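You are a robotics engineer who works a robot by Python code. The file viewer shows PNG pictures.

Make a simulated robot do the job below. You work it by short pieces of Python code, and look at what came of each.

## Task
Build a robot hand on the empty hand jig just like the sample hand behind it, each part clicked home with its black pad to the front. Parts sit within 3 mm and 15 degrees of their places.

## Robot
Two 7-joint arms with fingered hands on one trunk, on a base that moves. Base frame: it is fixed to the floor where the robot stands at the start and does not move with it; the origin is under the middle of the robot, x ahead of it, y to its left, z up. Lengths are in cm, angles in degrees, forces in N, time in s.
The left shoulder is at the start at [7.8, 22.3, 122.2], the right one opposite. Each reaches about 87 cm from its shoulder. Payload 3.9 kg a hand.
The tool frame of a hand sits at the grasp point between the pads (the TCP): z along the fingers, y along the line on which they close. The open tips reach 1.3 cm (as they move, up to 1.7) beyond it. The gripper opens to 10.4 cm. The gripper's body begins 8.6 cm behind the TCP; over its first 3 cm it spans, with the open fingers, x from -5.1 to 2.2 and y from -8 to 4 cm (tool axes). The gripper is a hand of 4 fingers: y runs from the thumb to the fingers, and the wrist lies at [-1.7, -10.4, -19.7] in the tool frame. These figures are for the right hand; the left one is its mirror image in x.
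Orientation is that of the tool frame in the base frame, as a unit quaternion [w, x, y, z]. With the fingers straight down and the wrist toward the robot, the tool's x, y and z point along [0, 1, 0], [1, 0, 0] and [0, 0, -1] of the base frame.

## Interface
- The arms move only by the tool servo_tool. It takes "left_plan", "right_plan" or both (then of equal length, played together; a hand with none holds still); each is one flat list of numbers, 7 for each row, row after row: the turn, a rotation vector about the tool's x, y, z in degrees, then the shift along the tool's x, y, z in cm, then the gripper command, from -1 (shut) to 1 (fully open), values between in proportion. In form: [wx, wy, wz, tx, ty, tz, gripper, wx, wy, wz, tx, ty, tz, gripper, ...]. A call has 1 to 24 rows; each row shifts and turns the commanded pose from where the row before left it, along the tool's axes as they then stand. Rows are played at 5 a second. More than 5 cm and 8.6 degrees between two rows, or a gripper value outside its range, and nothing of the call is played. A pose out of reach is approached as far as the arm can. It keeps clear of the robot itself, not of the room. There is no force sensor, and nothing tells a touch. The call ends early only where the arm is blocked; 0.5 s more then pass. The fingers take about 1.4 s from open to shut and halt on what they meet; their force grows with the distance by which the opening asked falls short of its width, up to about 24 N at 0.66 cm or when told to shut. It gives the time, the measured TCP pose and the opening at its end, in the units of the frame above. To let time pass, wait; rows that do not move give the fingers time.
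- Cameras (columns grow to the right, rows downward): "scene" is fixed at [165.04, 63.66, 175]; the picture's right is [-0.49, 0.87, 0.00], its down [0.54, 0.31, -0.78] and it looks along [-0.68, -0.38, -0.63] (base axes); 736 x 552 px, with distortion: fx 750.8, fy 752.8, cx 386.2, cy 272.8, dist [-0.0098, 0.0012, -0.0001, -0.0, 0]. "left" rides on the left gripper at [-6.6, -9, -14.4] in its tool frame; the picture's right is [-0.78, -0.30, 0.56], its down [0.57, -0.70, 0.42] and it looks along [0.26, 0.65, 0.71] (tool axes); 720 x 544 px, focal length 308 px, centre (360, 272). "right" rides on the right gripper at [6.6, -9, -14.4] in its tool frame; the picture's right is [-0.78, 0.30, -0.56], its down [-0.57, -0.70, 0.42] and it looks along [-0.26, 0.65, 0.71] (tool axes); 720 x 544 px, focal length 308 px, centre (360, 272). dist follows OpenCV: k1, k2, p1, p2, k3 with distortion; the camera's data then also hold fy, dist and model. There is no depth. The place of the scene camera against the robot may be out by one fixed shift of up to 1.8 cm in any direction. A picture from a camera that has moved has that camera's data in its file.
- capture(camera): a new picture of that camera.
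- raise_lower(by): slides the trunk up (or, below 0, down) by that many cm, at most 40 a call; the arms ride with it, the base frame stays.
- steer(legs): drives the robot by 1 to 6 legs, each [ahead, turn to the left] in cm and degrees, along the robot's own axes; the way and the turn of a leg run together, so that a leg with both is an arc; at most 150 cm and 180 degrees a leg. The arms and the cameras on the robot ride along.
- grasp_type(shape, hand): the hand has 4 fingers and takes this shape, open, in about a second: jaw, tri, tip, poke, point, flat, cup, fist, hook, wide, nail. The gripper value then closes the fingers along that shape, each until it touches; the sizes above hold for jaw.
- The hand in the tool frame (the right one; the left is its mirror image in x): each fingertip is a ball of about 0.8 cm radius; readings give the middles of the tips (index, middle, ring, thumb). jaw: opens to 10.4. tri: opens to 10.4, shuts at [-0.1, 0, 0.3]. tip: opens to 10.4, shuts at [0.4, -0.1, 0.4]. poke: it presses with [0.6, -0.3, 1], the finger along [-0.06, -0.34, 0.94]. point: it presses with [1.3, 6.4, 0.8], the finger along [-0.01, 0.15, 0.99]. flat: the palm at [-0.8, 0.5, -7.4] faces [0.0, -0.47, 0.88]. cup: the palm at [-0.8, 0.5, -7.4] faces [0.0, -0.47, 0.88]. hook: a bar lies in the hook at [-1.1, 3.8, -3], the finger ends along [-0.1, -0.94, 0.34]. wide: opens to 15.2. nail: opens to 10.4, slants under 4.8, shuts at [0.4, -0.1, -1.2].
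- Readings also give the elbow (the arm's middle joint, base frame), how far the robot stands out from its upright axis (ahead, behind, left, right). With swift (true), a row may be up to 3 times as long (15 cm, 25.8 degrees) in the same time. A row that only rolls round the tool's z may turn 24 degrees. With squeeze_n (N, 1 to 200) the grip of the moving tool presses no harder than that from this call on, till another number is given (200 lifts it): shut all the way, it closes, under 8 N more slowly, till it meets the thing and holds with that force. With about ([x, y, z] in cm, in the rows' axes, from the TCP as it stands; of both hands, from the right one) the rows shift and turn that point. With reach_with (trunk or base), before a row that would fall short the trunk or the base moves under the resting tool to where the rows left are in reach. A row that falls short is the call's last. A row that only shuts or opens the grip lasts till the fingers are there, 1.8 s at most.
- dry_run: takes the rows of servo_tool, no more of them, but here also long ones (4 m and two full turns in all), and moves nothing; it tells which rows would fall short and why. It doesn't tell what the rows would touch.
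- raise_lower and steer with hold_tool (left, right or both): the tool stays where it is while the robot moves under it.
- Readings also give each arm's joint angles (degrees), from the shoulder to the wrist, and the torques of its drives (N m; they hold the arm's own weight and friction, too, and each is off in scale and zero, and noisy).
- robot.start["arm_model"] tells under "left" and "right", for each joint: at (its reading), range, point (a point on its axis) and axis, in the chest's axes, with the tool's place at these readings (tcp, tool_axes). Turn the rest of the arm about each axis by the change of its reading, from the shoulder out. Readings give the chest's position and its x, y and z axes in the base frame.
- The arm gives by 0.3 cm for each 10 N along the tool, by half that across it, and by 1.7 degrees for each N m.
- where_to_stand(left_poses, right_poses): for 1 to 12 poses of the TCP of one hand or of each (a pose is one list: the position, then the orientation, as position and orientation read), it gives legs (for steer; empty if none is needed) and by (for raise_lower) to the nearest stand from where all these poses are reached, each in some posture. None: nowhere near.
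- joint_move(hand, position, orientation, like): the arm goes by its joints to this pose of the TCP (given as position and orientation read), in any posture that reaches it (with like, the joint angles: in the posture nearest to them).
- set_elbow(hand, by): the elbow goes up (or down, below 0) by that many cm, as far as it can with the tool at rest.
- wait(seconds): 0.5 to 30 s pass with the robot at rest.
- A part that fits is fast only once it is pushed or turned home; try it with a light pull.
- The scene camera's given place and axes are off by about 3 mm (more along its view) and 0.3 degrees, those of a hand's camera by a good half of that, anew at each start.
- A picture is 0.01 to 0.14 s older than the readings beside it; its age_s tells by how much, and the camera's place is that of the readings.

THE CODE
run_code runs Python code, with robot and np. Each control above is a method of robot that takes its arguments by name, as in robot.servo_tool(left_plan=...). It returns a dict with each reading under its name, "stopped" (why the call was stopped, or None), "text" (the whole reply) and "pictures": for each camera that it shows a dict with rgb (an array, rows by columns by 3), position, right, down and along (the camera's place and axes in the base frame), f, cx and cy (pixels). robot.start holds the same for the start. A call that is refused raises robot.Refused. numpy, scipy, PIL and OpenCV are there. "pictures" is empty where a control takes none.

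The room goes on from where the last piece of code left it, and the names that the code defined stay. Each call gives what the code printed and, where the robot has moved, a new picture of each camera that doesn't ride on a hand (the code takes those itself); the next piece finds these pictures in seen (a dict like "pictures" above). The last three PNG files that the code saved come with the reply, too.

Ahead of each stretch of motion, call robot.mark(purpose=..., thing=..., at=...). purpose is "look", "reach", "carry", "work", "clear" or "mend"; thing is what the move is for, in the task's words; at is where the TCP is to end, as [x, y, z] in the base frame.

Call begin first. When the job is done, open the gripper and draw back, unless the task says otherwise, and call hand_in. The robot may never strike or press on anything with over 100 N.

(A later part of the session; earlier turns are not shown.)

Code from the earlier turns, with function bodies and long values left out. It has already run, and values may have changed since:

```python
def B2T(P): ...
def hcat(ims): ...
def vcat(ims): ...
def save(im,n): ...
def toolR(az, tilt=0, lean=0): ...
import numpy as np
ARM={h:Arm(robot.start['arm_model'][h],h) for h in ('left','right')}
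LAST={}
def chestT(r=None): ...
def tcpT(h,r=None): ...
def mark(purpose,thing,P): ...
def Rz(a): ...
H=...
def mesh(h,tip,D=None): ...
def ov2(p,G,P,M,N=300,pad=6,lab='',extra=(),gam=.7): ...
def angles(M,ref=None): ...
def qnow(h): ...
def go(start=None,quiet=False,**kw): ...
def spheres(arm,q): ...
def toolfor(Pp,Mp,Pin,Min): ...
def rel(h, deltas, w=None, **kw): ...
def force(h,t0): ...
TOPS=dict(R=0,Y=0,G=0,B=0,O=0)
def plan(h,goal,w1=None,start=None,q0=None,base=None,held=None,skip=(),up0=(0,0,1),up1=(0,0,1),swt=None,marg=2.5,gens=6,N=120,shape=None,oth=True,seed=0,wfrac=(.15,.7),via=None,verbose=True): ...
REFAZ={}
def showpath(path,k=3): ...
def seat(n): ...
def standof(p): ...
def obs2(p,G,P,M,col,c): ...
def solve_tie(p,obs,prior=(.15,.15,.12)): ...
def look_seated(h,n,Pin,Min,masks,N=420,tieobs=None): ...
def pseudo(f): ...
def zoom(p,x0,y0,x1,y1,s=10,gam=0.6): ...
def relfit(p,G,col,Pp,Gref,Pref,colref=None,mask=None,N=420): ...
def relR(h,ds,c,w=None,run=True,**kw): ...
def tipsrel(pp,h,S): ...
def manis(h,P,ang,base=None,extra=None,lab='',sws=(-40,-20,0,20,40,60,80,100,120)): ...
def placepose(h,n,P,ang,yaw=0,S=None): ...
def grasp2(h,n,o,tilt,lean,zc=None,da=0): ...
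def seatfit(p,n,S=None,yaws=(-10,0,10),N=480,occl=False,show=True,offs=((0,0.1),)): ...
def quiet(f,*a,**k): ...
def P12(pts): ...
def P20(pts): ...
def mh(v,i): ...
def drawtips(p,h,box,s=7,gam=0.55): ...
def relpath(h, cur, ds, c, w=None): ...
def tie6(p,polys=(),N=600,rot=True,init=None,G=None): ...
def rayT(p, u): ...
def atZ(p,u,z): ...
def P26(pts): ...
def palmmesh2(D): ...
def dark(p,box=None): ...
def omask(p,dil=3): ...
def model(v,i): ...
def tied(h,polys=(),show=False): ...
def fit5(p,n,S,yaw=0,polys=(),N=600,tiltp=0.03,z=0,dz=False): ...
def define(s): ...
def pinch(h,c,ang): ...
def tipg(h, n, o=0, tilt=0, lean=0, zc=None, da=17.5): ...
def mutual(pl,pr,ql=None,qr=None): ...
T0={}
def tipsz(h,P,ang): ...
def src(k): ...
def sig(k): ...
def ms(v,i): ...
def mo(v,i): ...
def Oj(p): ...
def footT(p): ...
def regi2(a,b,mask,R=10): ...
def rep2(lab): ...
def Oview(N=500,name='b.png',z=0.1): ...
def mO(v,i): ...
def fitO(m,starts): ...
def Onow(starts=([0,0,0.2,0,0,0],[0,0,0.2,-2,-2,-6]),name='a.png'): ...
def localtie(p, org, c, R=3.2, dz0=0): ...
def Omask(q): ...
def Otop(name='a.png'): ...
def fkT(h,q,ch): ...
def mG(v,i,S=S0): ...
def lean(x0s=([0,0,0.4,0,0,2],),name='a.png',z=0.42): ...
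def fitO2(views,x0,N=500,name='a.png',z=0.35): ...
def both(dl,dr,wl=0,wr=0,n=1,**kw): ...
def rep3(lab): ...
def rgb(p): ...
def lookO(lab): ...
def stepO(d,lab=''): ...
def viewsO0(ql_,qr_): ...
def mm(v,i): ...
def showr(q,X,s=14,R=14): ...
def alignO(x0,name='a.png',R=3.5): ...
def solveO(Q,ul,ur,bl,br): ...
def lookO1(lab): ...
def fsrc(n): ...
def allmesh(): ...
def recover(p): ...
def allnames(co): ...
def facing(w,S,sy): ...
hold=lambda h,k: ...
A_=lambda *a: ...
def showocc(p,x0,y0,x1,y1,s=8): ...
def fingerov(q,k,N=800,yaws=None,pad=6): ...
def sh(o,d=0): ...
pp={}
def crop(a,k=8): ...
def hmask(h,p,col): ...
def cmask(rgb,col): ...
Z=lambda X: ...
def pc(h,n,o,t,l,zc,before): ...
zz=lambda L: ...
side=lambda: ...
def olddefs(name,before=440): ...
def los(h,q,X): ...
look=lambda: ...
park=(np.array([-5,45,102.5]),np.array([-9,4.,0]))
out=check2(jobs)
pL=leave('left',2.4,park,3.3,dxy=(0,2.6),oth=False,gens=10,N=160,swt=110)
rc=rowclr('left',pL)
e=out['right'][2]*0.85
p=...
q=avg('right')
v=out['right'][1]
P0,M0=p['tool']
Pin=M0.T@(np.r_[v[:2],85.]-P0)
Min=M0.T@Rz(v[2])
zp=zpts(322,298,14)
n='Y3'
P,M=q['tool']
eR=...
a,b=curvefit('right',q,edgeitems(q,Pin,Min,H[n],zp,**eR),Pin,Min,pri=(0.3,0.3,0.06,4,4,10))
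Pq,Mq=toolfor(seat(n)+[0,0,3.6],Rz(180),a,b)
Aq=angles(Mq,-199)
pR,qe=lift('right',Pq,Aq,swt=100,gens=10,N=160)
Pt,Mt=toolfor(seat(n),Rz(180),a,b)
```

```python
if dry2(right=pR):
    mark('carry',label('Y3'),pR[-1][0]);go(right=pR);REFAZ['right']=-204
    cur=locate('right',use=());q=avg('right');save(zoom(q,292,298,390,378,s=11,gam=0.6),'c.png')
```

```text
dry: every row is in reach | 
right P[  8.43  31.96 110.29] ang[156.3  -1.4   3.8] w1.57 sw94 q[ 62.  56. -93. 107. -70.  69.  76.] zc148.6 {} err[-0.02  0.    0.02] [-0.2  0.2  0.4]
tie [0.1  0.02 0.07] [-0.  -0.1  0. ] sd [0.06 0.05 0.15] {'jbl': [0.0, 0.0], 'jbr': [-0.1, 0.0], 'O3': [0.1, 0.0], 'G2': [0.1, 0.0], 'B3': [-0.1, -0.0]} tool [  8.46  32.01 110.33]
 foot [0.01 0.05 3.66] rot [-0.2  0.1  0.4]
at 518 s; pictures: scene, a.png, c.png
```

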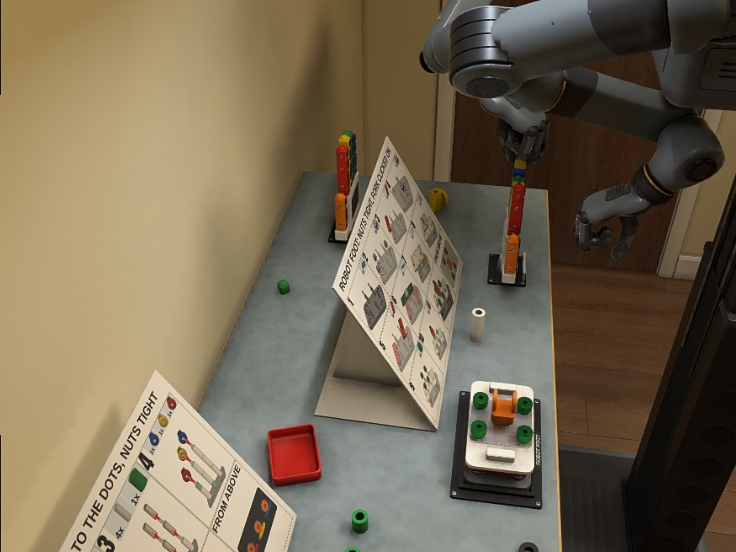

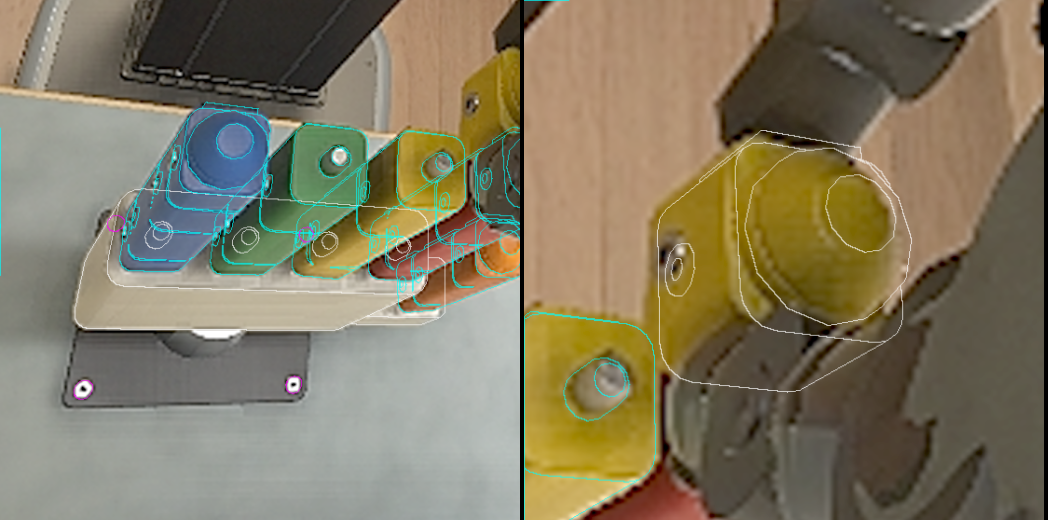

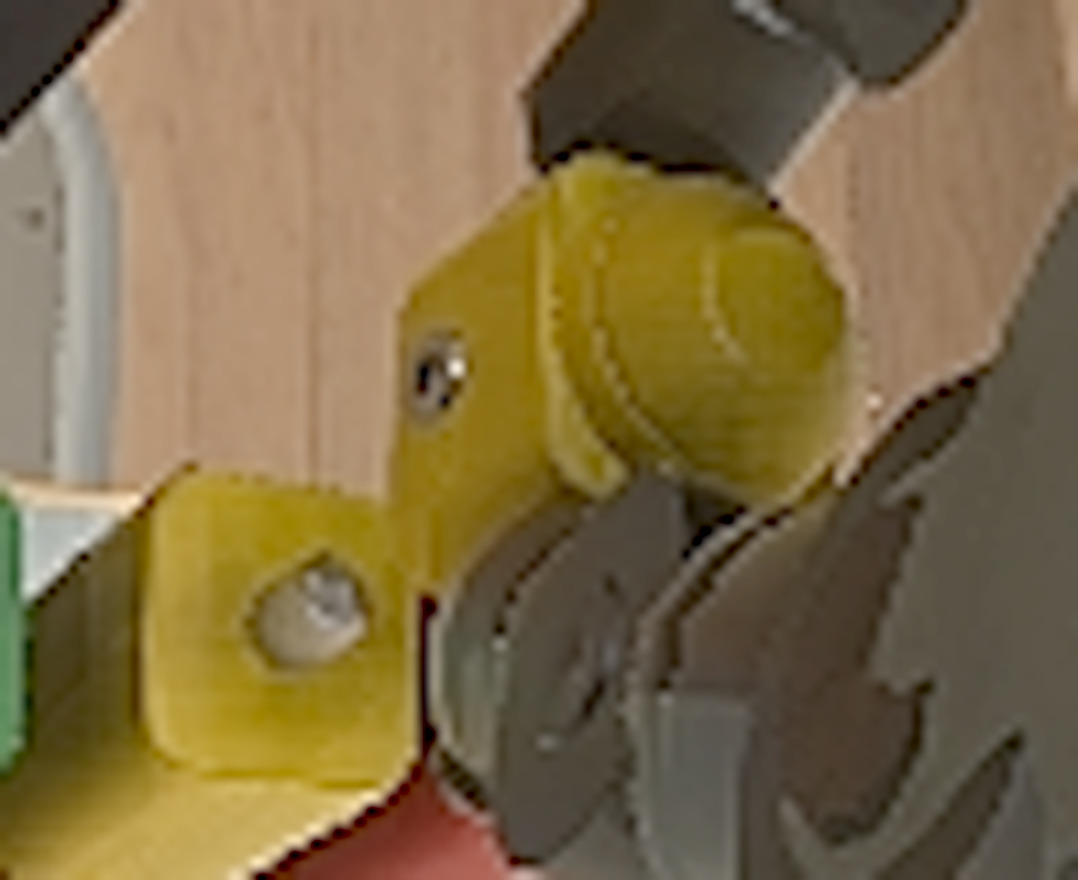

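```python
n,Pin,Min=HELD['right'];zp=zpts(292,298,11);P,M=q['tool']
eR=dict(dome=[(710,280),(722,340),(745,365),(760,232),(810,250),(840,310)],bright=[(550,230),(548,330),(558,430),(590,485)],topsil=[(590,153),(640,162)],vert=[(440,258),(490,218),(530,188)],bottom=[(398,340),(392,460)],rivet=(430,375),base=[(575,390),(610,450)])
a,b=curvefit('right',q,edgeitems(q,Pin,Min,H[n],zp,**eR),Pin,Min,pri=(0.15,0.15,0.05,4,4,6));inhand('right','Y3',a,b,Pin,Min);HELD['right']=('Y3',a,b);REFPIC['right']=(q,a,b)
t1=ov2(bare(q),mesh(H[n],True),P+M@a,M@b,N=600,pad=10,gam=0.6)
eP=dict(bright=[(150,560),(148,660),(160,745),(230,775),(330,780)],topsil=[(200,472),(290,484),(370,497),(418,690)],vert=[(50,585),(110,530),(160,487)],stud=(333,592))
f,r,(c_,R_)=relfit('right',q,'Y2',lambda A,B:edgeitems(q,A,B,2.9,zp,**eP),3.65)
cur=locate('right',use=());placeclr('right',-199)
pR=overpath('right',cur,z=0.95);simcheck('right',qnow('right'),pR,chestT(),(*cur,2.),skip=('Y3',),held=HELD['right'])
go(start={'right':cur},right=pR,quiet=True)
cur=locate('right',use=(0,));q=avg('right');qL=avg('left')
save(hcat([t1,upright(qL,seat('Y3')+[0,0,0.3],half=(2.6,2.5),k=120)]),'b.png');save(zoom(q,302,298,390,378,s=12,gam=0.6),'c.png')
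```

```text
curvefit d [ 0.04  0.09 -0.02] [ 0.2 -2.5 -3.1] sd [0.03 0.03 0.05 0.72 0.9  1.59] rms px 0.36
 in hand: shift [0.12 0.04 0.03] turn [ 0.2 -2.5 -3.1] tips in part [[1.42, -0.05, 1.21], [-1.69, 0.29, 1.31]]
curvefit d [0.09 0.1  0.18] [-0.2  0.4  0.1] sd [0.06 0.07 0.16 0.61 0.62 1.42] rms px 0.27
foot against the top [-0.1   0.04  3.39] | at z [(3.55, [-0.05, -0.03]), (3.65, [-0.01, -0.08]), (3.75, [0.02, -0.12])]
tie [0.11 0.02 0.07] [-0. -0. -0.] sd [0.06 0.05 0.15] {'jbl': [0.0, 0.0], 'jbr': [-0.1, -0.0], 'O3': [0.1, 0.1], 'G2': [0.1, -0.0], 'B3': [-0.1, 0.0]} tool [  8.46  32.01 110.32]
 foot [-0.08 -0.05  3.64] rot [-0.4  2.7 -2.8]
right Y3 [  8.5  32.1 106.7] [-201.     1.     2.5] [0.42, 0.81]
 right 4 rows err 0.0 comfort 37.0 end [ 61.  54. -94. 105. -73.  67.  74.] sw 94.0 arm {'built': 4.9} hand {'built': 1.01} held {'built': 0.7}
track Y3 [[0.6, 0.0]] -> [ 0.   -0.04  0.  ] [ 0.1 -0.  -0.1] foot moved [ 0.   -0.04  0.  ]
tie [0.09 0.02 0.02] [ 0.1 -0.   0.1] sd [0.06 0.05 0.16] {'jbl': [0.0, 0.0], 'jbr': [-0.0, -0.0], 'G2': [0.1, -0.2], 'B3': [-0.1, 0.2]} tool [  8.42  31.99 107.65]
 foot [-0.03 -0.02  0.96] rot [ 0.2 -0.1 -0.2]
at 519 s; pictures: scene, a.png, b.png, c.png
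```

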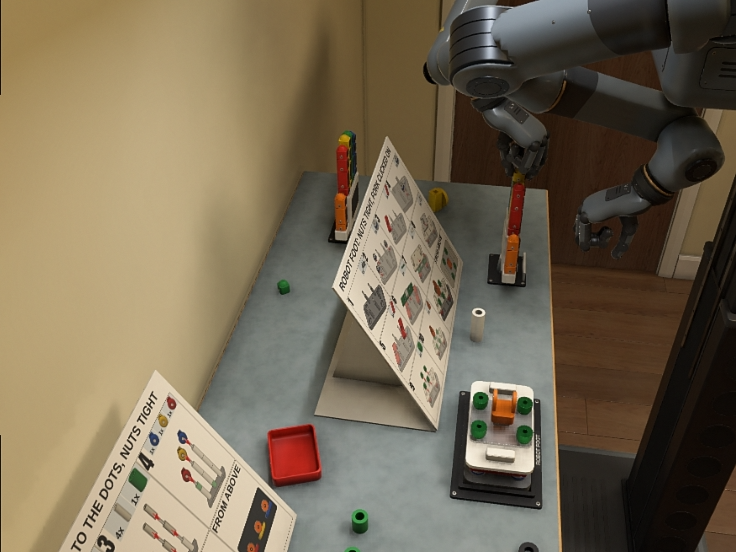

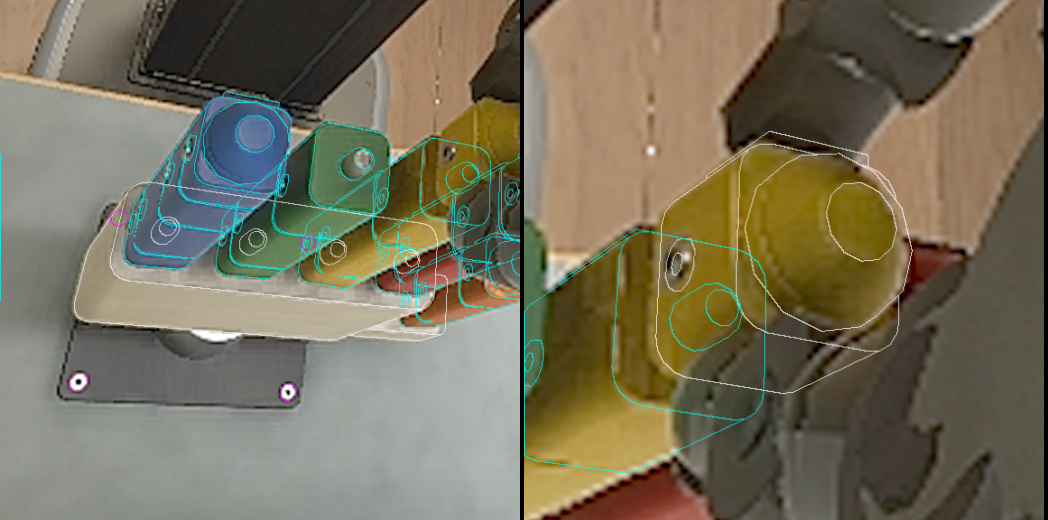

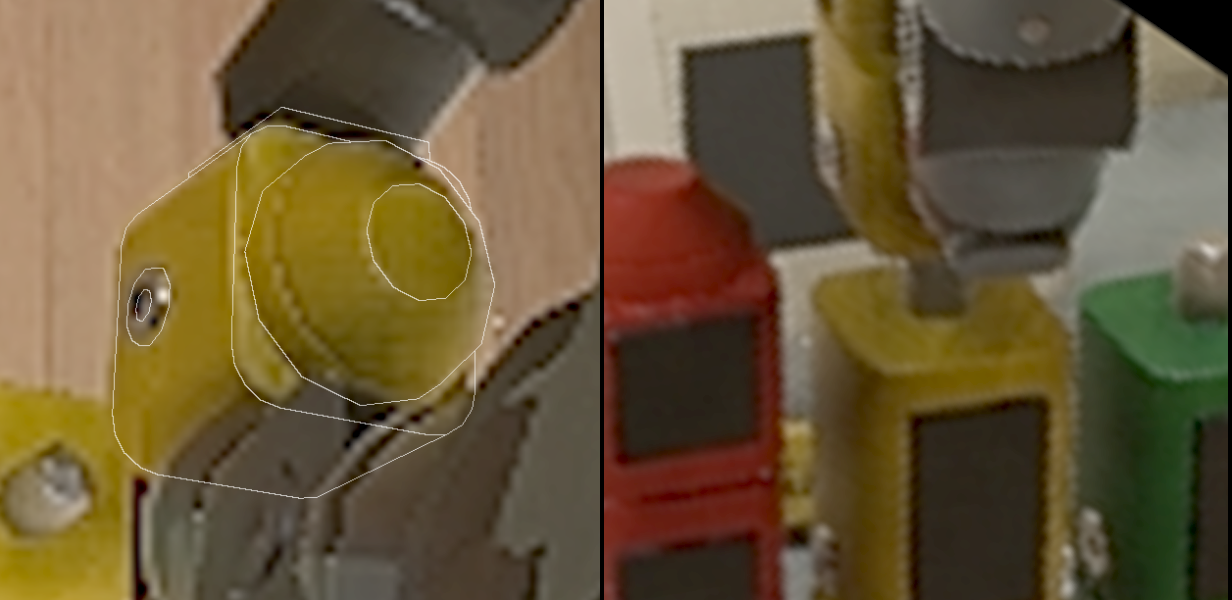

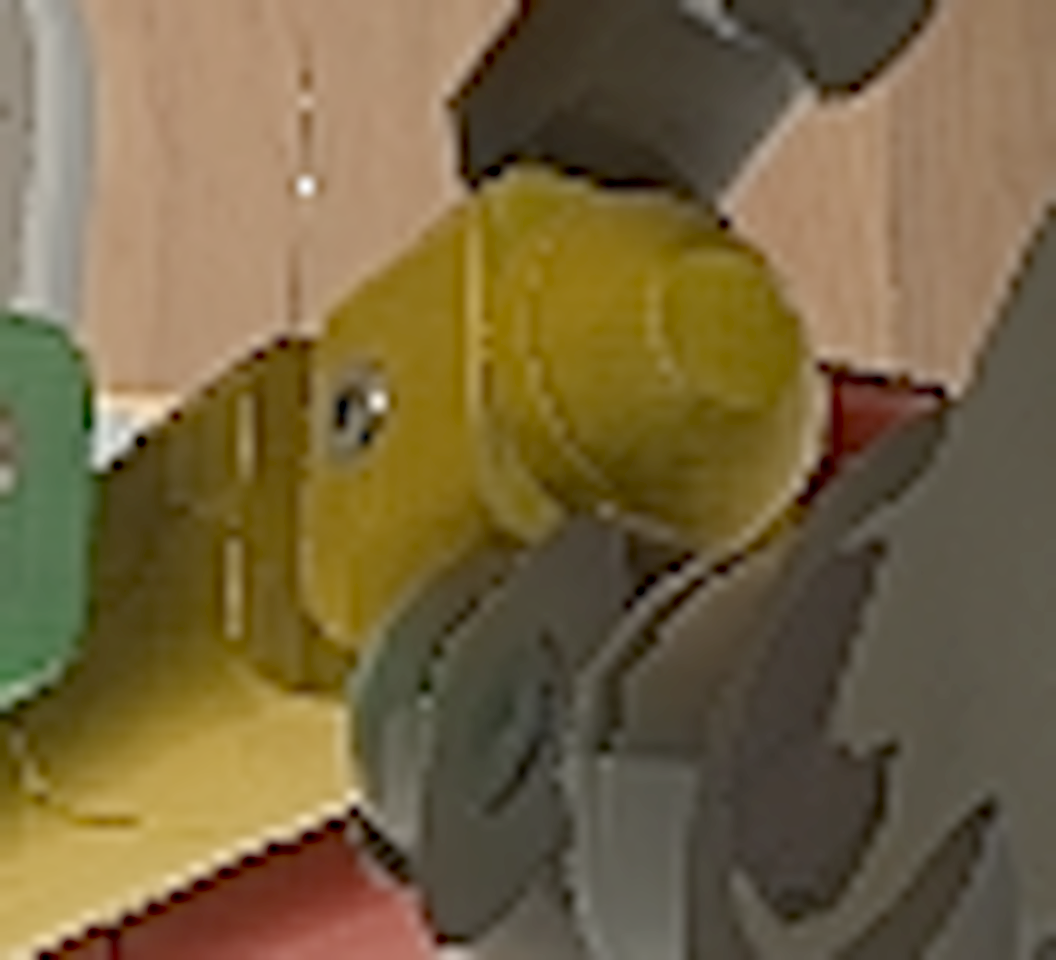

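```python
n,Pin,Min=HELD['right'];zp=zpts(302,298,12);P,M=q['tool']
eR=dict(dome=[(655,300),(668,360),(690,392),(710,250),(765,275),(795,340),(750,410)],bright=[(475,260),(475,380),(485,470),(520,528)],topsil=[(525,167),(580,178)],vert=[(360,285),(410,245),(455,208)],bottom=[(310,400),(302,520),(305,600),(335,635)],rivet=(350,413),base=[(500,420),(545,495)])
a,b=curvefit('right',q,edgeitems(q,Pin,Min,H[n],zp,**eR),Pin,Min,pri=(0.1,0.1,0.04,3,3,4));inhand('right','Y3',a,b,Pin,Min);HELD['right']=('Y3',a,b);REFPIC['right']=(q,a,b)
eP=dict(bright=[(245,420),(240,500),(233,600),(255,665),(310,692)],topsil=[(290,340)],vert=[(130,450),(190,405),(250,360)])
f,r,(c_,R_)=relfit('right',q,'Y2',lambda A,B:edgeitems(q,A,B,2.9,zp,**eP),0.95)
cur=locate('right',use=())
qLt=tieall('left',p=qL,N=400,skip='Y');P,M=cur
save(ov2(bare(qLt),mesh(H[n],True),P+M@a,M@b,N=800,pad=22,gam=0.6,extra=[(mesh(2.9),BUILT['Y2'][0],Rz(180),(0,255,255))]),'b.png')
```

```text
curvefit d [-0.01  0.04 -0.01] [ 0.   0.7 -0.6] sd [0.02 0.02 0.04 0.6  0.69 1.38] rms px 0.32
 in hand: shift [ 0.03 -0.04  0.01] turn [ 0.   0.7 -0.6] tips in part [[1.43, -0.04, 1.23], [-1.69, 0.27, 1.3]]
curvefit d [ 0.12  0.03 -0.02] [-0.2  0.3 -0.3] sd [0.07 0.08 0.19 0.65 0.64 1.54] rms px 0.18
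foot against the top [ 0.03 -0.06  0.94] | at z [(0.85, [-0.01, -0.02]), (0.95, [0.03, -0.07]), (1.05, [0.07, -0.12])]
tie [0.08 0.02 0.02] [0.1 0.  0.1] sd [0.06 0.05 0.16] {'jbl': [0.0, -0.0], 'jbr': [-0.0, 0.0], 'G2': [0.1, -0.1], 'B3': [-0.1, 0.1]} tool [  8.42  31.99 107.65]
 foot [-0.01 -0.07  0.95] rot [ 0.2 -0.8 -0.7]
tie [-0.08  0.25 -0.1 ] [-0.2 -0.2 -0.1] sd [0.11 0.08 0.07] {'jfl': [-0.3, -0.4], 'jfr': [0.2, 0.1], 'O3': [-0.2, -0.2], 'R3': [0.5, 0.9], 'G2': [-0.2, 0.0], 'B3': [-0.0, -0.6], 'palm': [0.1, 0.7]} tool [ -5.2   45.36 102.4 ]
at 519 s; pictures: a.png, b.png
```

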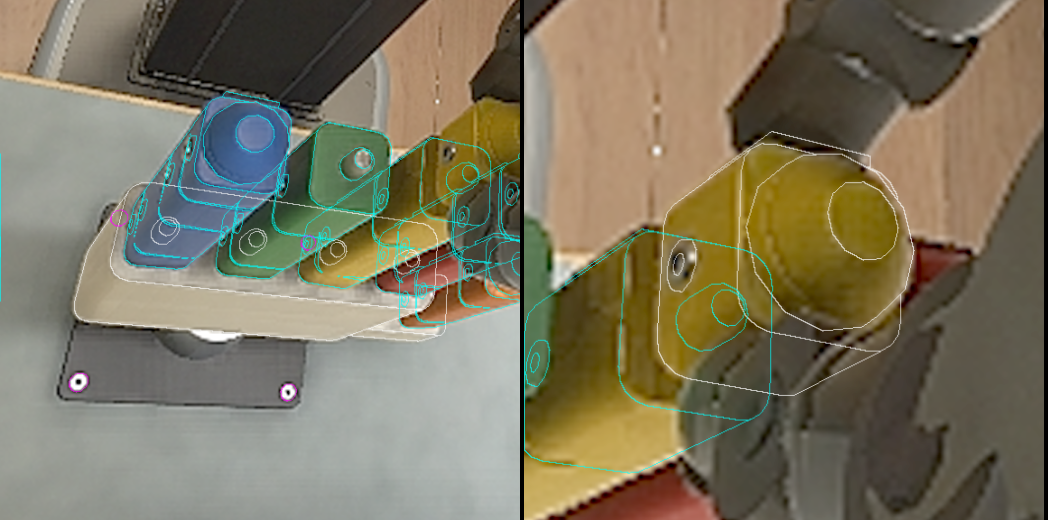

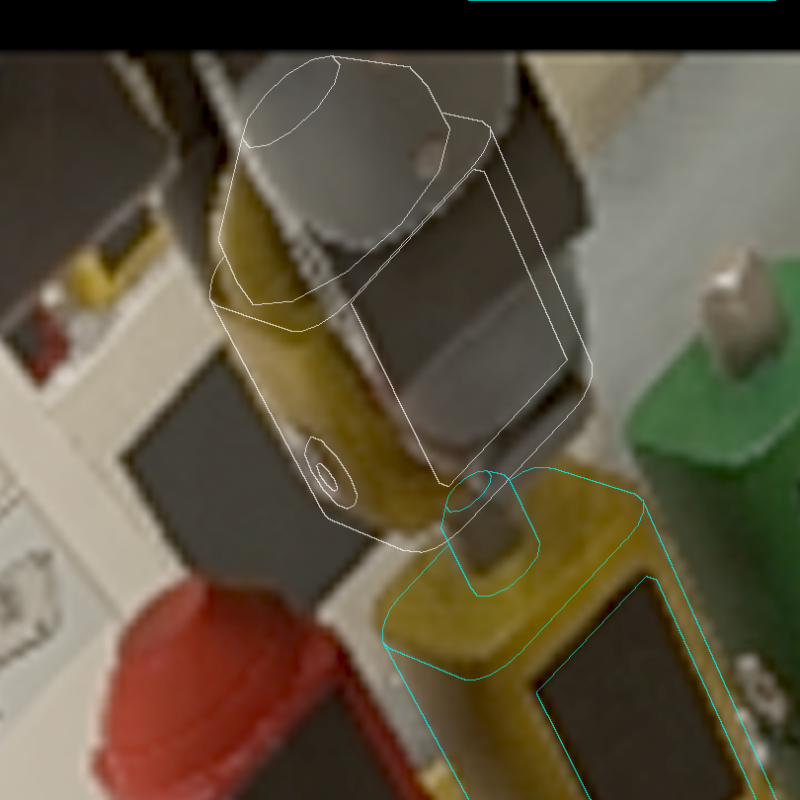

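```python
F=enter('right',(0.02,-0.05,1.0),zend=0.38);print(F)
cur=locate('right',use=(0,));q=avg('right');qL=avg('left')
save(hcat([zoom(q,302,298,390,378,s=9,gam=0.6),upright(qL,seat('Y3')+[0,0,0.3],half=(2.6,3),k=120)]),'c.png')
```

```text
enter F [ 0.8  0.5 -3.3] tcp [-0.12  0.16 -0.63] w 1.58 [-0.01, -1.68, 0.24]
[ 0.81  0.49 -3.33]
track Y3 [[0.3, -0.8]] -> [ 0.03 -0.02  0.  ] [ 0.2 -0.1 -0.9] foot moved [ 0.03 -0.01  0.  ]
tie [0.14 0.03 0.01] [ 0.1 -0.   0. ] sd [0.06 0.05 0.15] {'jbl': [0.1, 0.0], 'jbr': [-0.1, -0.0], 'G2': [-0.0, -0.0], 'B3': [-0.0, 0.0]} tool [  8.41  32.17 107.1 ]
 foot [-0.05  0.13  0.4 ] rot [-0.1 -0.7 -1.6]
at 520 s; pictures: scene, a.png, c.png
```

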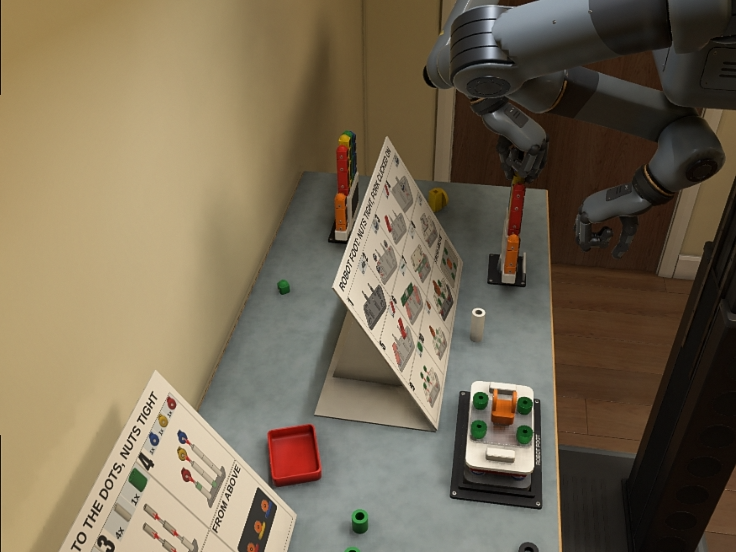

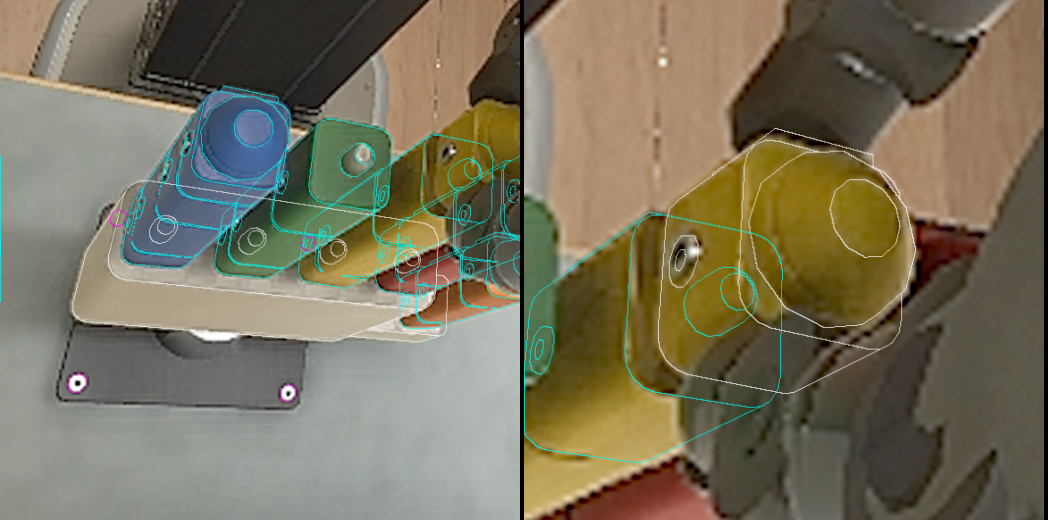

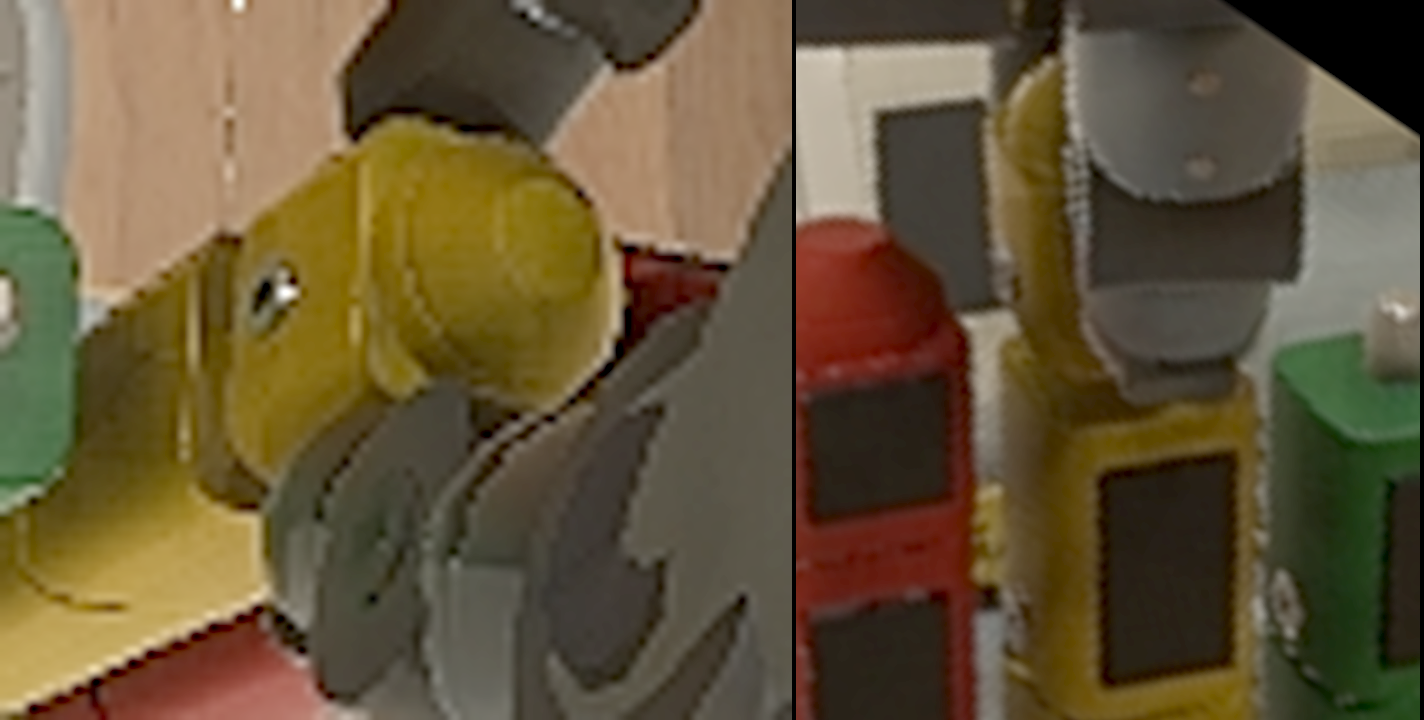

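```python
look=lambda:hcat([zoom(avg('right',3),312,305,382,375,s=7,gam=0.6),upright(avg('left',3),seat('Y3')+[0,0,0.0],half=(1.8,2.04),k=120)])
mark('work',label('Y3'),tcpT('right')[0]+[0,-0.1,-0.5])
rel('right',[(0.0,-0.09,0.02),(0.0,-0.11,-0.08),(0.0,-0.11,-0.2)]);seam('right','Y3','press');ims=[look()]
save(vcat(ims),'c.png')
```

```text
press F [ 0.2 -0.1 -4.8] tcp [-0.03  0.08 -0.6 ] w 1.58 [-0.01, -1.68, 0.24]
at 521 s; pictures: scene, c.png
```

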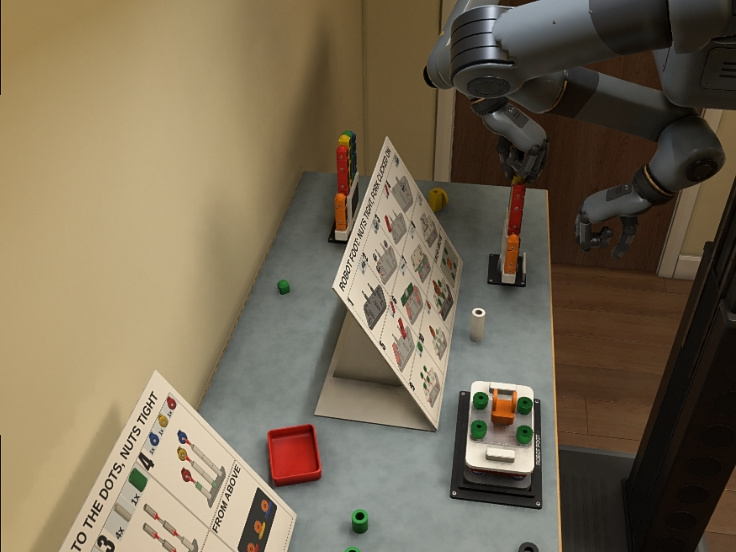

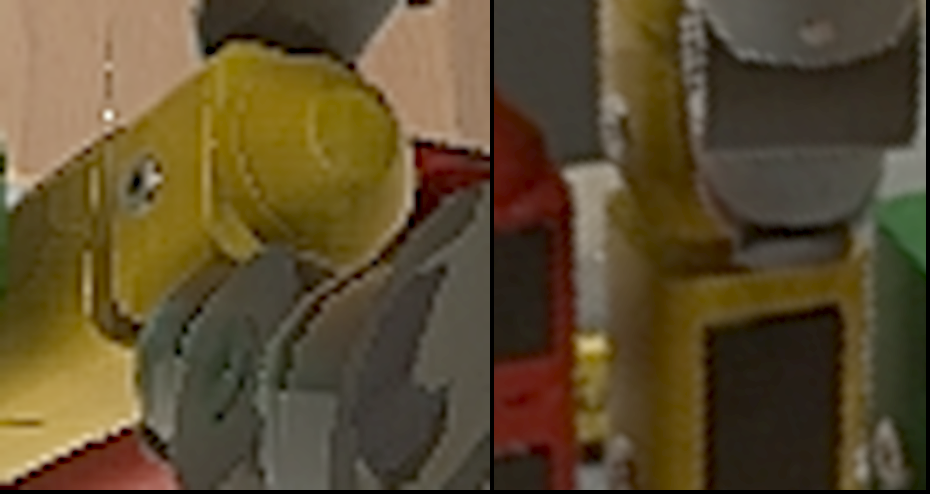

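```python
rel('right',[(0,0,-0.18),(0,0,-0.34),(0,0,-0.45)]);seam('right','Y3','press');ims.append(look())
for _ in range(2):
    F=force('right',T0['right'])
    if F[2]>-10.5 and np.hypot(*F[:2])<4:
        rel('right',[(0,0,-float(np.clip((12+F[2])/22,0.1,0.25)))]);seam('right','Y3','more');ims.append(look())
save(vcat(ims[1:]),'c.png')
```

```text
press F [-0.1  0.3 -6.5] tcp [-0.14  0.16 -0.98] w 1.6 [-0.01, -1.68, 0.24]
more F [ 0.3  0.5 -9.9] tcp [-0.14  0.15 -1.01] w 1.63 [-0.01, -1.68, 0.24]
more F [ -0.4   1.7 -13.1] tcp [-0.19  0.17 -1.06] w 1.66 [-0.11, -1.77, 0.19]
at 523 s; pictures: scene, c.png
```

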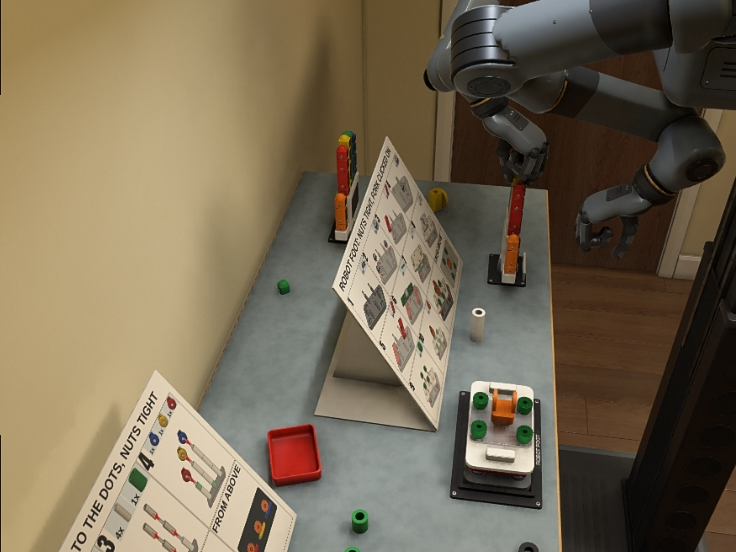

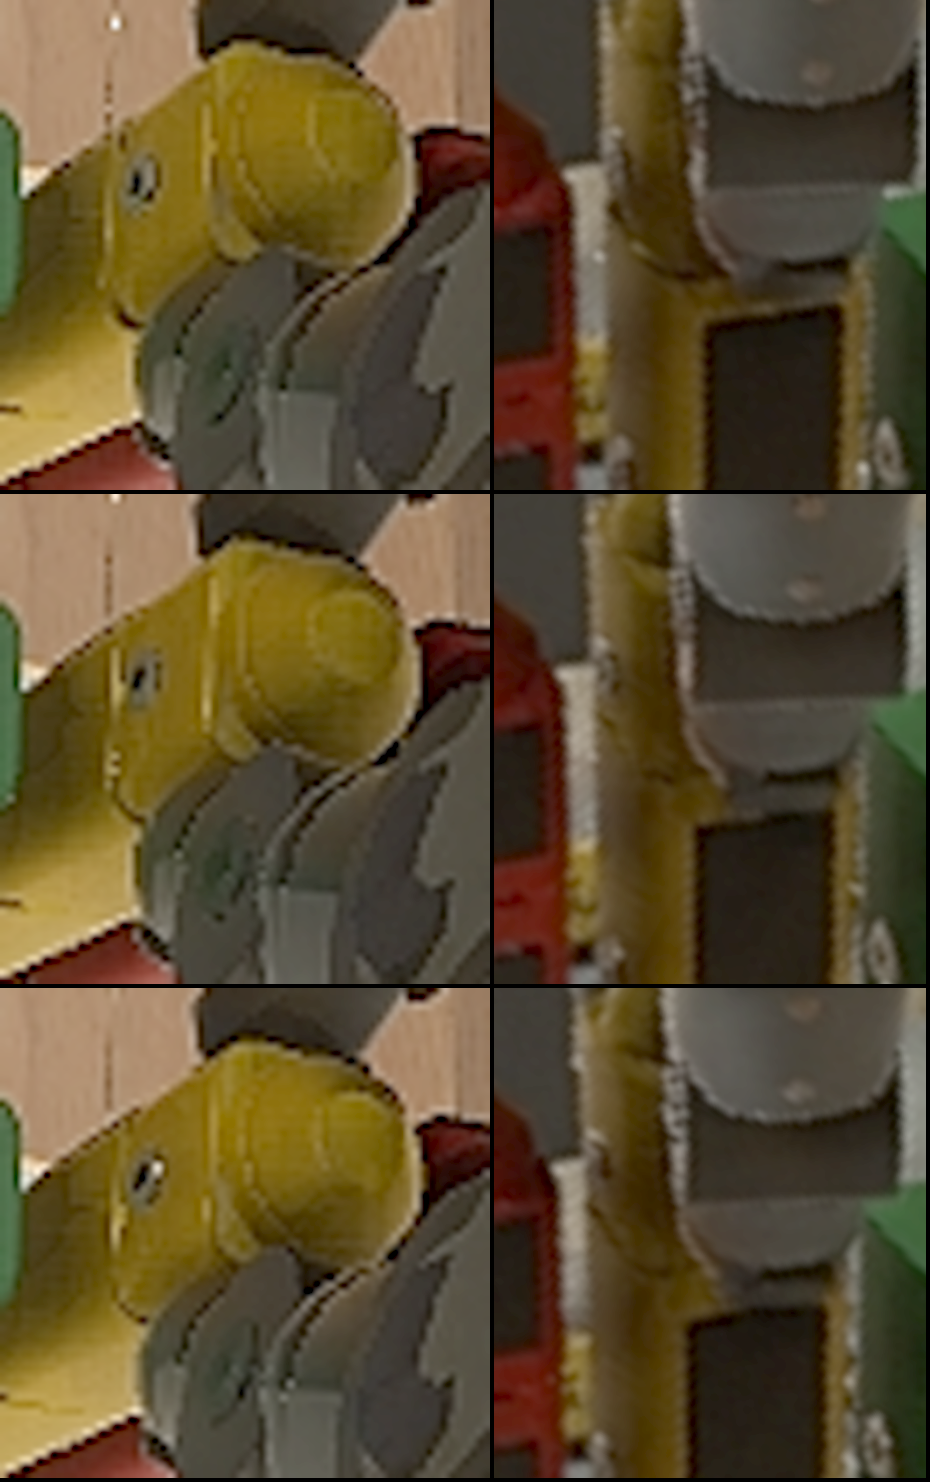

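```python
qa=avg('right');mark('clear',label('Y3'),tcpT('right')[0]+[0,0,4])
rel('right',[(0,0,0.3,0),(0,0,0.34,3.4)]);seam('right','Y3','open')
BUILT['Y3']=(seat('Y3'),0.);TOPS['Y']+=H['Y3'];HELD.pop('right')
q=avg('right');qL=avg('left')
save(hcat([zoom(qa,295,300,385,385,s=8,gam=0.6),zoom(q,295,300,385,385,s=8,gam=0.6)]),'a.png');save(upright(qL,np.r_[8.33,31.5,102.0],half=(6,6.5),k=75),'b.png')
```

```text
open F [-0.3  0.2  0.3] tcp [ 0.06  0.03 -1.51] w 3.55 [0.04, -2.58, 0.32]
at 525 s; pictures: scene, a.png, b.png
```

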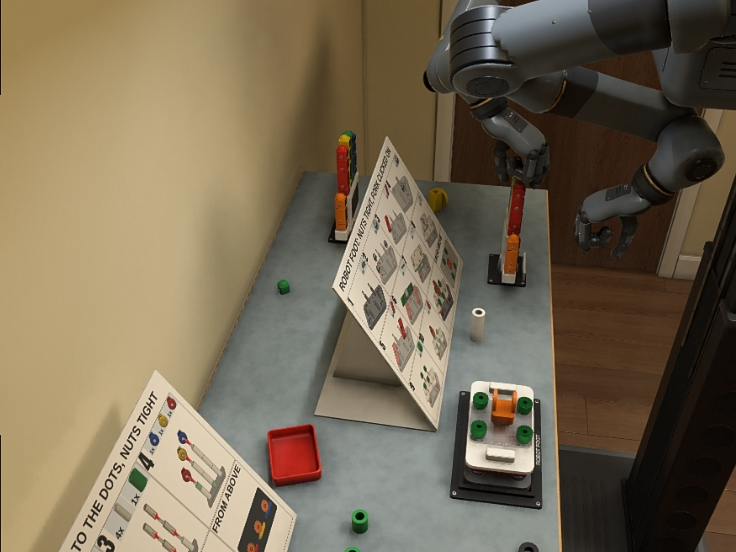

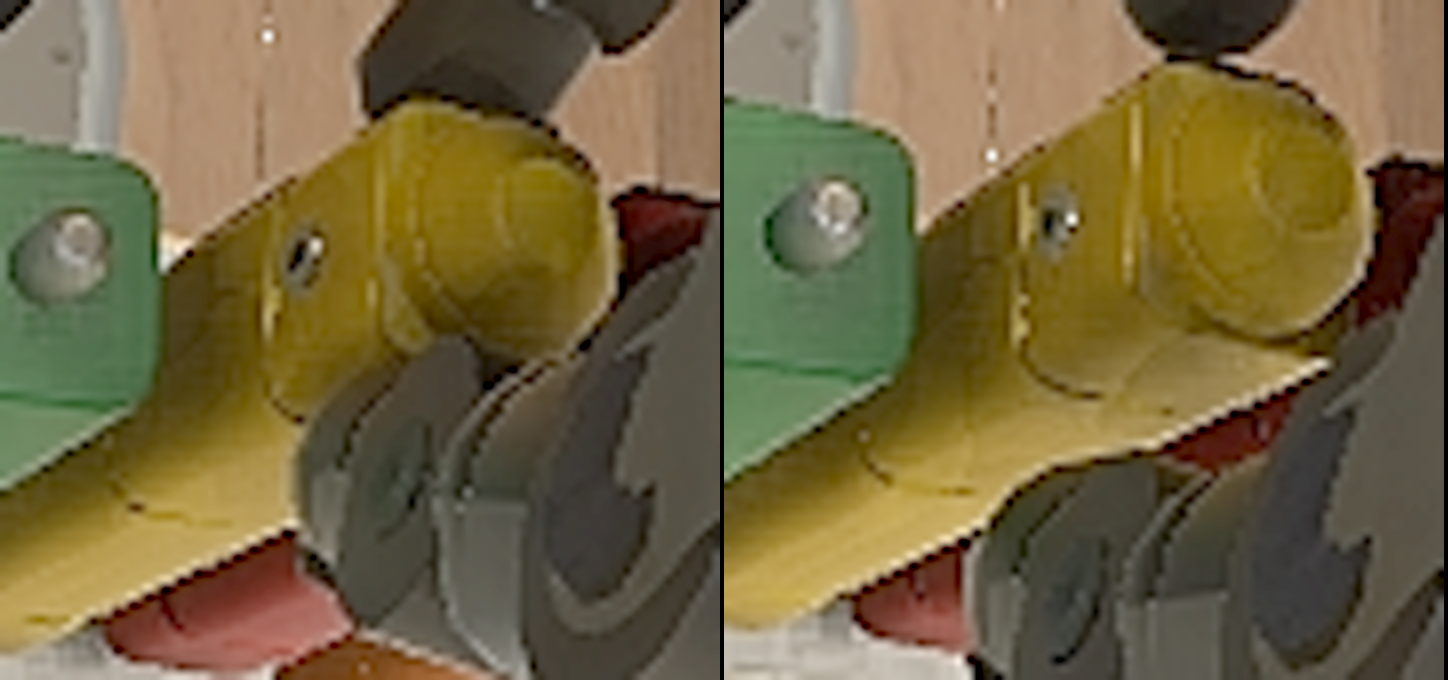

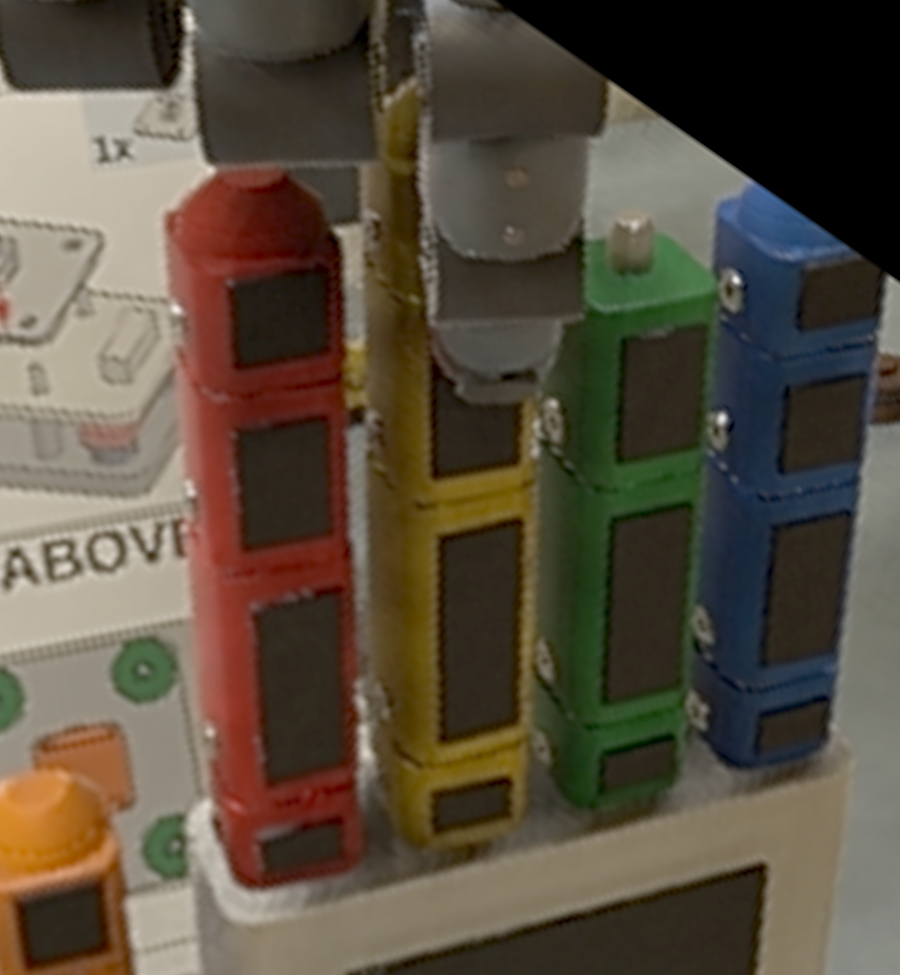

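```python
REFAZ['right']=-201;Rb,pb=chestT();FB=baseAt(21.2)
for dz in (0,-2.9):
    FBz=(Rb,FB[1]+[0,0,dz])
    for t,l in ((-4,2),(0,2),(0,5),(3,4),(4,8),(6,4)):
        o=[d for d in tsearch('G3','right',FBz,opts=(0,),tilts=(t,),leans=(l,),zc=1.2,ns=100,show=False) if d['br']>0]
        if o: d=o[0];print(dz,t,l,'arm %.1f%s hand %.1f%s cf%.0f sw%.0f'%(d['c'],d['ka'],d['ch'],d['k'],d['cf'],d['sw']),d['q'].round(0))
for t,l in ((-4,2),(0,2),(0,5),(3,4),(4,8)): pc('right','G3',0,t,l,1.2,[])
```

```text
0 0 2 arm 3.3wall hand 3.3wall cf7 sw113 [  50.  -16.  -76.   14. -156.   72.  -49.]
0 0 5 arm 3.9wall hand 3.9wall cf13 sw93 [  50.  -10.  -84.   25. -150.   74.  -43.]
0 3 4 arm 3.2wall hand 3.2wall cf15 sw93 [  51.   -8.  -85.   26. -145.   73.  -45.]
0 4 8 arm 3.9wall hand 3.9wall cf17 sw111 [  59.   -6. -111.   31. -120.   65.  -36.]
0 6 4 arm 2.7wall hand 2.7wall cf17 sw93 [  52.   -6.  -88.   28. -139.   71.  -47.]
-2.9 -4 2 arm 4.0wall hand 4.0wall cf14 sw92 [  53.   -9.  -87.   30. -148.   82.  -42.]
-2.9 0 2 arm 3.3wall hand 3.3wall cf17 sw98 [  57.   -6.  -95.   32. -135.   78.  -41.]
-2.9 0 5 arm 3.9wall hand 3.9wall cf18 sw86 [  53.   -2.  -87.   40. -146.   80.  -39.]
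-2.9 3 4 arm 3.2wall hand 3.2wall cf21 sw97 [  58.   -2.  -96.   38. -132.   76.  -40.]
-2.9 4 8 arm 3.9wall hand 3.9wall cf22 sw87 [  54.    3.  -89.   46. -142.   77.  -37.]
-2.9 6 4 arm 2.7wall hand 2.7wall cf20 sw83 [  52.    1.  -83.   42. -144.   79.  -45.]
r G3 0 -4 2 hand [0.5, 0.76] without parent [0.88, 0.76]  | - arm 3.3 cf 24 sw 133 [  94.   45. -123.  120.  133.  -45. -108.] | + arm 3.3 cf 42 sw 102 [  66.   55. -104.  102.  -65.   65.   64.]
r G3 0 0 2 hand [0.52, 0.8] without parent [0.9, 0.8]  | - arm 3.3 cf 20 sw 131 [  94.   47. -124.  124.  124.  -42. -102.] | + arm 3.3 cf 34 sw 79 [ 40.  55. -73. 104. -87.  81.  71.]
r G3 0 0 5 hand [0.52, 0.67] without parent [0.83, 0.67]  | - arm 3.2 cf 21 sw 135 [  97.   43. -126.  123.  127.  -41. -100.] | + arm 3.2 cf 40 sw 90 [ 54.  55. -88. 104. -80.  73.  73.]
r G3 0 3 4 hand [0.45, 0.75] without parent [0.9, 0.75]  | - arm 3.2 cf 18 sw 134 [  98.   44. -127.  126.  122.  -37.  -97.] | + arm 3.2 cf 37 sw 82 [ 45.  55. -78. 107. -88.  78.  74.]
r G3 0 4 8 hand [0.42, 0.6] without parent [0.81, 0.6]  | - arm 3.1 cf 18 sw 138 [ 101.   39. -129.  126.  122.  -36.  -92.] | + arm 3.1 cf 37 sw 87 [ 52.  54. -86. 107. -87.  75.  79.]
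at 525 s; pictures: none, as the robot has not moved
```

```python
o=[d for d in tsearch('G3','right',FB,opts=(0,),tilts=(2,),leans=(6,),zc=1.2,ns=100) if d['br']>0];dG=o[0];gG=(dG['P'],dG['ang']);print(gG)
for pre,ang in (((22,40,116.5),(-75,0,4)),((24,40,116.5),(-90,0,4)),((20,38,116.5),(-69,0,4))):
    print('--',pre,ang)
    p=leave('right',3.2,(np.array(pre,float),np.array(ang,float)),3.3,oth=False,swt=100,gens=7,verbose=False);pp[pre]=p
    chain('right','G3',p,gG,swt=95);mutual(None,p);print(rowclr('right',p)[:7])
```

```text
G3 r o0+ t2 l6 az-69 sw102 arm 3.8wa hand 3.8wa cf15 [  55.   -8.  -99.   27. -133.   70.  -40.]
(array([49.16, 42.13, 86.49]), array([-69.06,   3.85,   5.02]))
-- (22, 40, 116.5) (-75, 0, 4)
 right 19 rows err 0.01 comfort 14.0 end [  93.   24.  -99.   96. -101.   99.  -14.] sw 110.0 arm {'built': 3.4} hand {'built': 0.23} held 
  drive {'card': 3.4}
  down right 9 rows err 0.01 comfort 13.0 end [  58.  -10. -111.   25. -120.   67.  -39.] sw 112.0 arm {'table': 3.5, 'wall': 3.8, 'card': 4.9} hand {'table': 0.24} held 
arms apart: min -2.7 at row 18 end -2.7
[0.2, 0.8, 1.7, 2.2, 2.8, 3.4, 4.0]
-- (24, 40, 116.5) (-90, 0, 4)
 right 18 rows err 0.01 comfort 14.0 end [ 92.  22. -99.  86. -94. 101.  -8.] sw 110.0 arm {'built': 3.4} hand {'built': 0.23} held 
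  drive {'wall': 2.4, 'card': 3.3}
  down right 9 rows err 0.01 comfort 13.0 end [  59.  -10. -113.   25. -118.   67.  -38.] sw 113.0 arm {'table': 3.5, 'wall': 3.7, 'card': 5.0} hand {'table': 0.24} held 
arms apart: min -1.6 at row 17 end -1.6
[0.2, 0.8, 1.5, 1.7, 1.8, 2.1, 2.7]
-- (20, 38, 116.5) (-69, 0, 4)
 right 20 rows err 0.01 comfort 14.0 end [  94.   28. -100.  105. -104.   97.  -14.] sw 111.0 arm {'built': 3.4} hand {'built': 0.23} held 
  drive {'card': 3.4}
  down right 9 rows err 0.01 comfort 13.0 end [  58.  -10. -110.   26. -121.   67.  -39.] sw 111.0 arm {'table': 3.5, 'wall': 3.8, 'card': 4.4} hand {'table': 0.24} held 
arms apart: min -2.1 at row 19 end -2.1
[0.2, 0.8, 1.6, 1.9, 2.3, 2.7, 3.2]
at 525 s; pictures: none, as the robot has not moved
```

```python
print('left elbow',B2T(np.array(LAST['left_elbow'])).round(1))
def apart(ql,qrs):
    Cl,rl=spheres(ARM['left'],np.atleast_2d(ql));Cr,rr=spheres(ARM['right'],np.atleast_2d(qrs));return (np.linalg.norm(Cl[:,:,None]-Cr[:,None],axis=-1)-rl[:,None]-rr[None]).min((1,2)).round(1)
for pre,ang in (((22,31,116),(-75,0,4)),((22,29,116),(-60,0,4)),((23,32,116),(-69,0,-6))):
    print('--',pre,ang)
    p=leave('right',3.2,(np.array(pre,float),np.array(ang,float)),3.3,oth=False,swt=100,gens=7,verbose=False);pp[pre]=p
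    q1=simcheck('right',qnow('right'),p,chestT(),(*tcpT('right'),3.4));print(drvclear('right',q1[-1],chestT(),22.8),apart(qnow('left'),q1).min())
    s=(p[-1][0]+FB[1]-chestT()[1],np.array(ang,float),3.3);d=plan('right',(gG[0]+[0,0,4],gG[1]),w1=3.3,start=s,q0=q1[-1],base=FB,skip=('G3',),oth=False,swt=95,verbose=False)
    q2=simcheck('right',q1[-1],list(d)+[(gG[0],toolR(*gG[1]),3.1)],FB,(s[0],toolR(*s[1]),3.3),skip=('G3',));print(apart(qnow('left'),q2))
```

```text
left elbow [ 15.3  56.5 138.9]
-- (22, 31, 116) (-75, 0, 4)
 right 19 rows err 0.01 comfort 15.0 end [  91.   40. -102.  109. -107.   96.  -16.] sw 111.0 arm {'built': 3.4} hand {'built': 0.23} held 
{'card': 2.9} 4.6
 right 9 rows err 0.01 comfort 14.0 end [  57.   -9. -107.   26. -125.   68.  -39.] sw 109.0 arm {'table': 3.5, 'wall': 3.8, 'card': 4.8, 'sample': 4.4} hand {'table': 0.24} held 
[ 4.2  4.6  5.7  7.5 10.  12.9 12.9 12.6 10.3]
-- (22, 29, 116) (-60, 0, 4)
 right 21 rows err 0.01 comfort 15.0 end [  92.   47. -104.  118. -116.   91.  -26.] sw 113.0 arm {'built': 3.4} hand {'built': 0.23} held 
{'card': 3.0} 6.8
 right 9 rows err 0.01 comfort 14.0 end [  56.   -9. -103.   27. -129.   69.  -39.] sw 106.0 arm {'table': 3.5, 'wall': 3.8, 'card': 3.8, 'sample': 4.0} hand {'table': 0.24} held 
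[ 6.7  6.1  6.2  7.5  9.8 12.7 13.2 13.  10.7]
-- (23, 32, 116) (-69, 0, -6)
 right 20 rows err 0.01 comfort 13.0 end [  90.   38. -100.  101. -103.   98.  -31.] sw 110.0 arm {'built': 3.4} hand {'built': 0.23} held 
{'wall': 3.8, 'card': 2.8} 4.7
 right 9 rows err 0.01 comfort 14.0 end [  57.   -9. -106.   26. -126.   68.  -39.] sw 108.0 arm {'table': 3.5, 'wall': 3.8, 'card': 5.0, 'sample': 5.3} hand {'table': 0.24} held 
[ 4.8  4.9  5.9  7.6 10.1 12.9 13.  12.7 10.4]
at 525 s; pictures: none, as the robot has not moved
```

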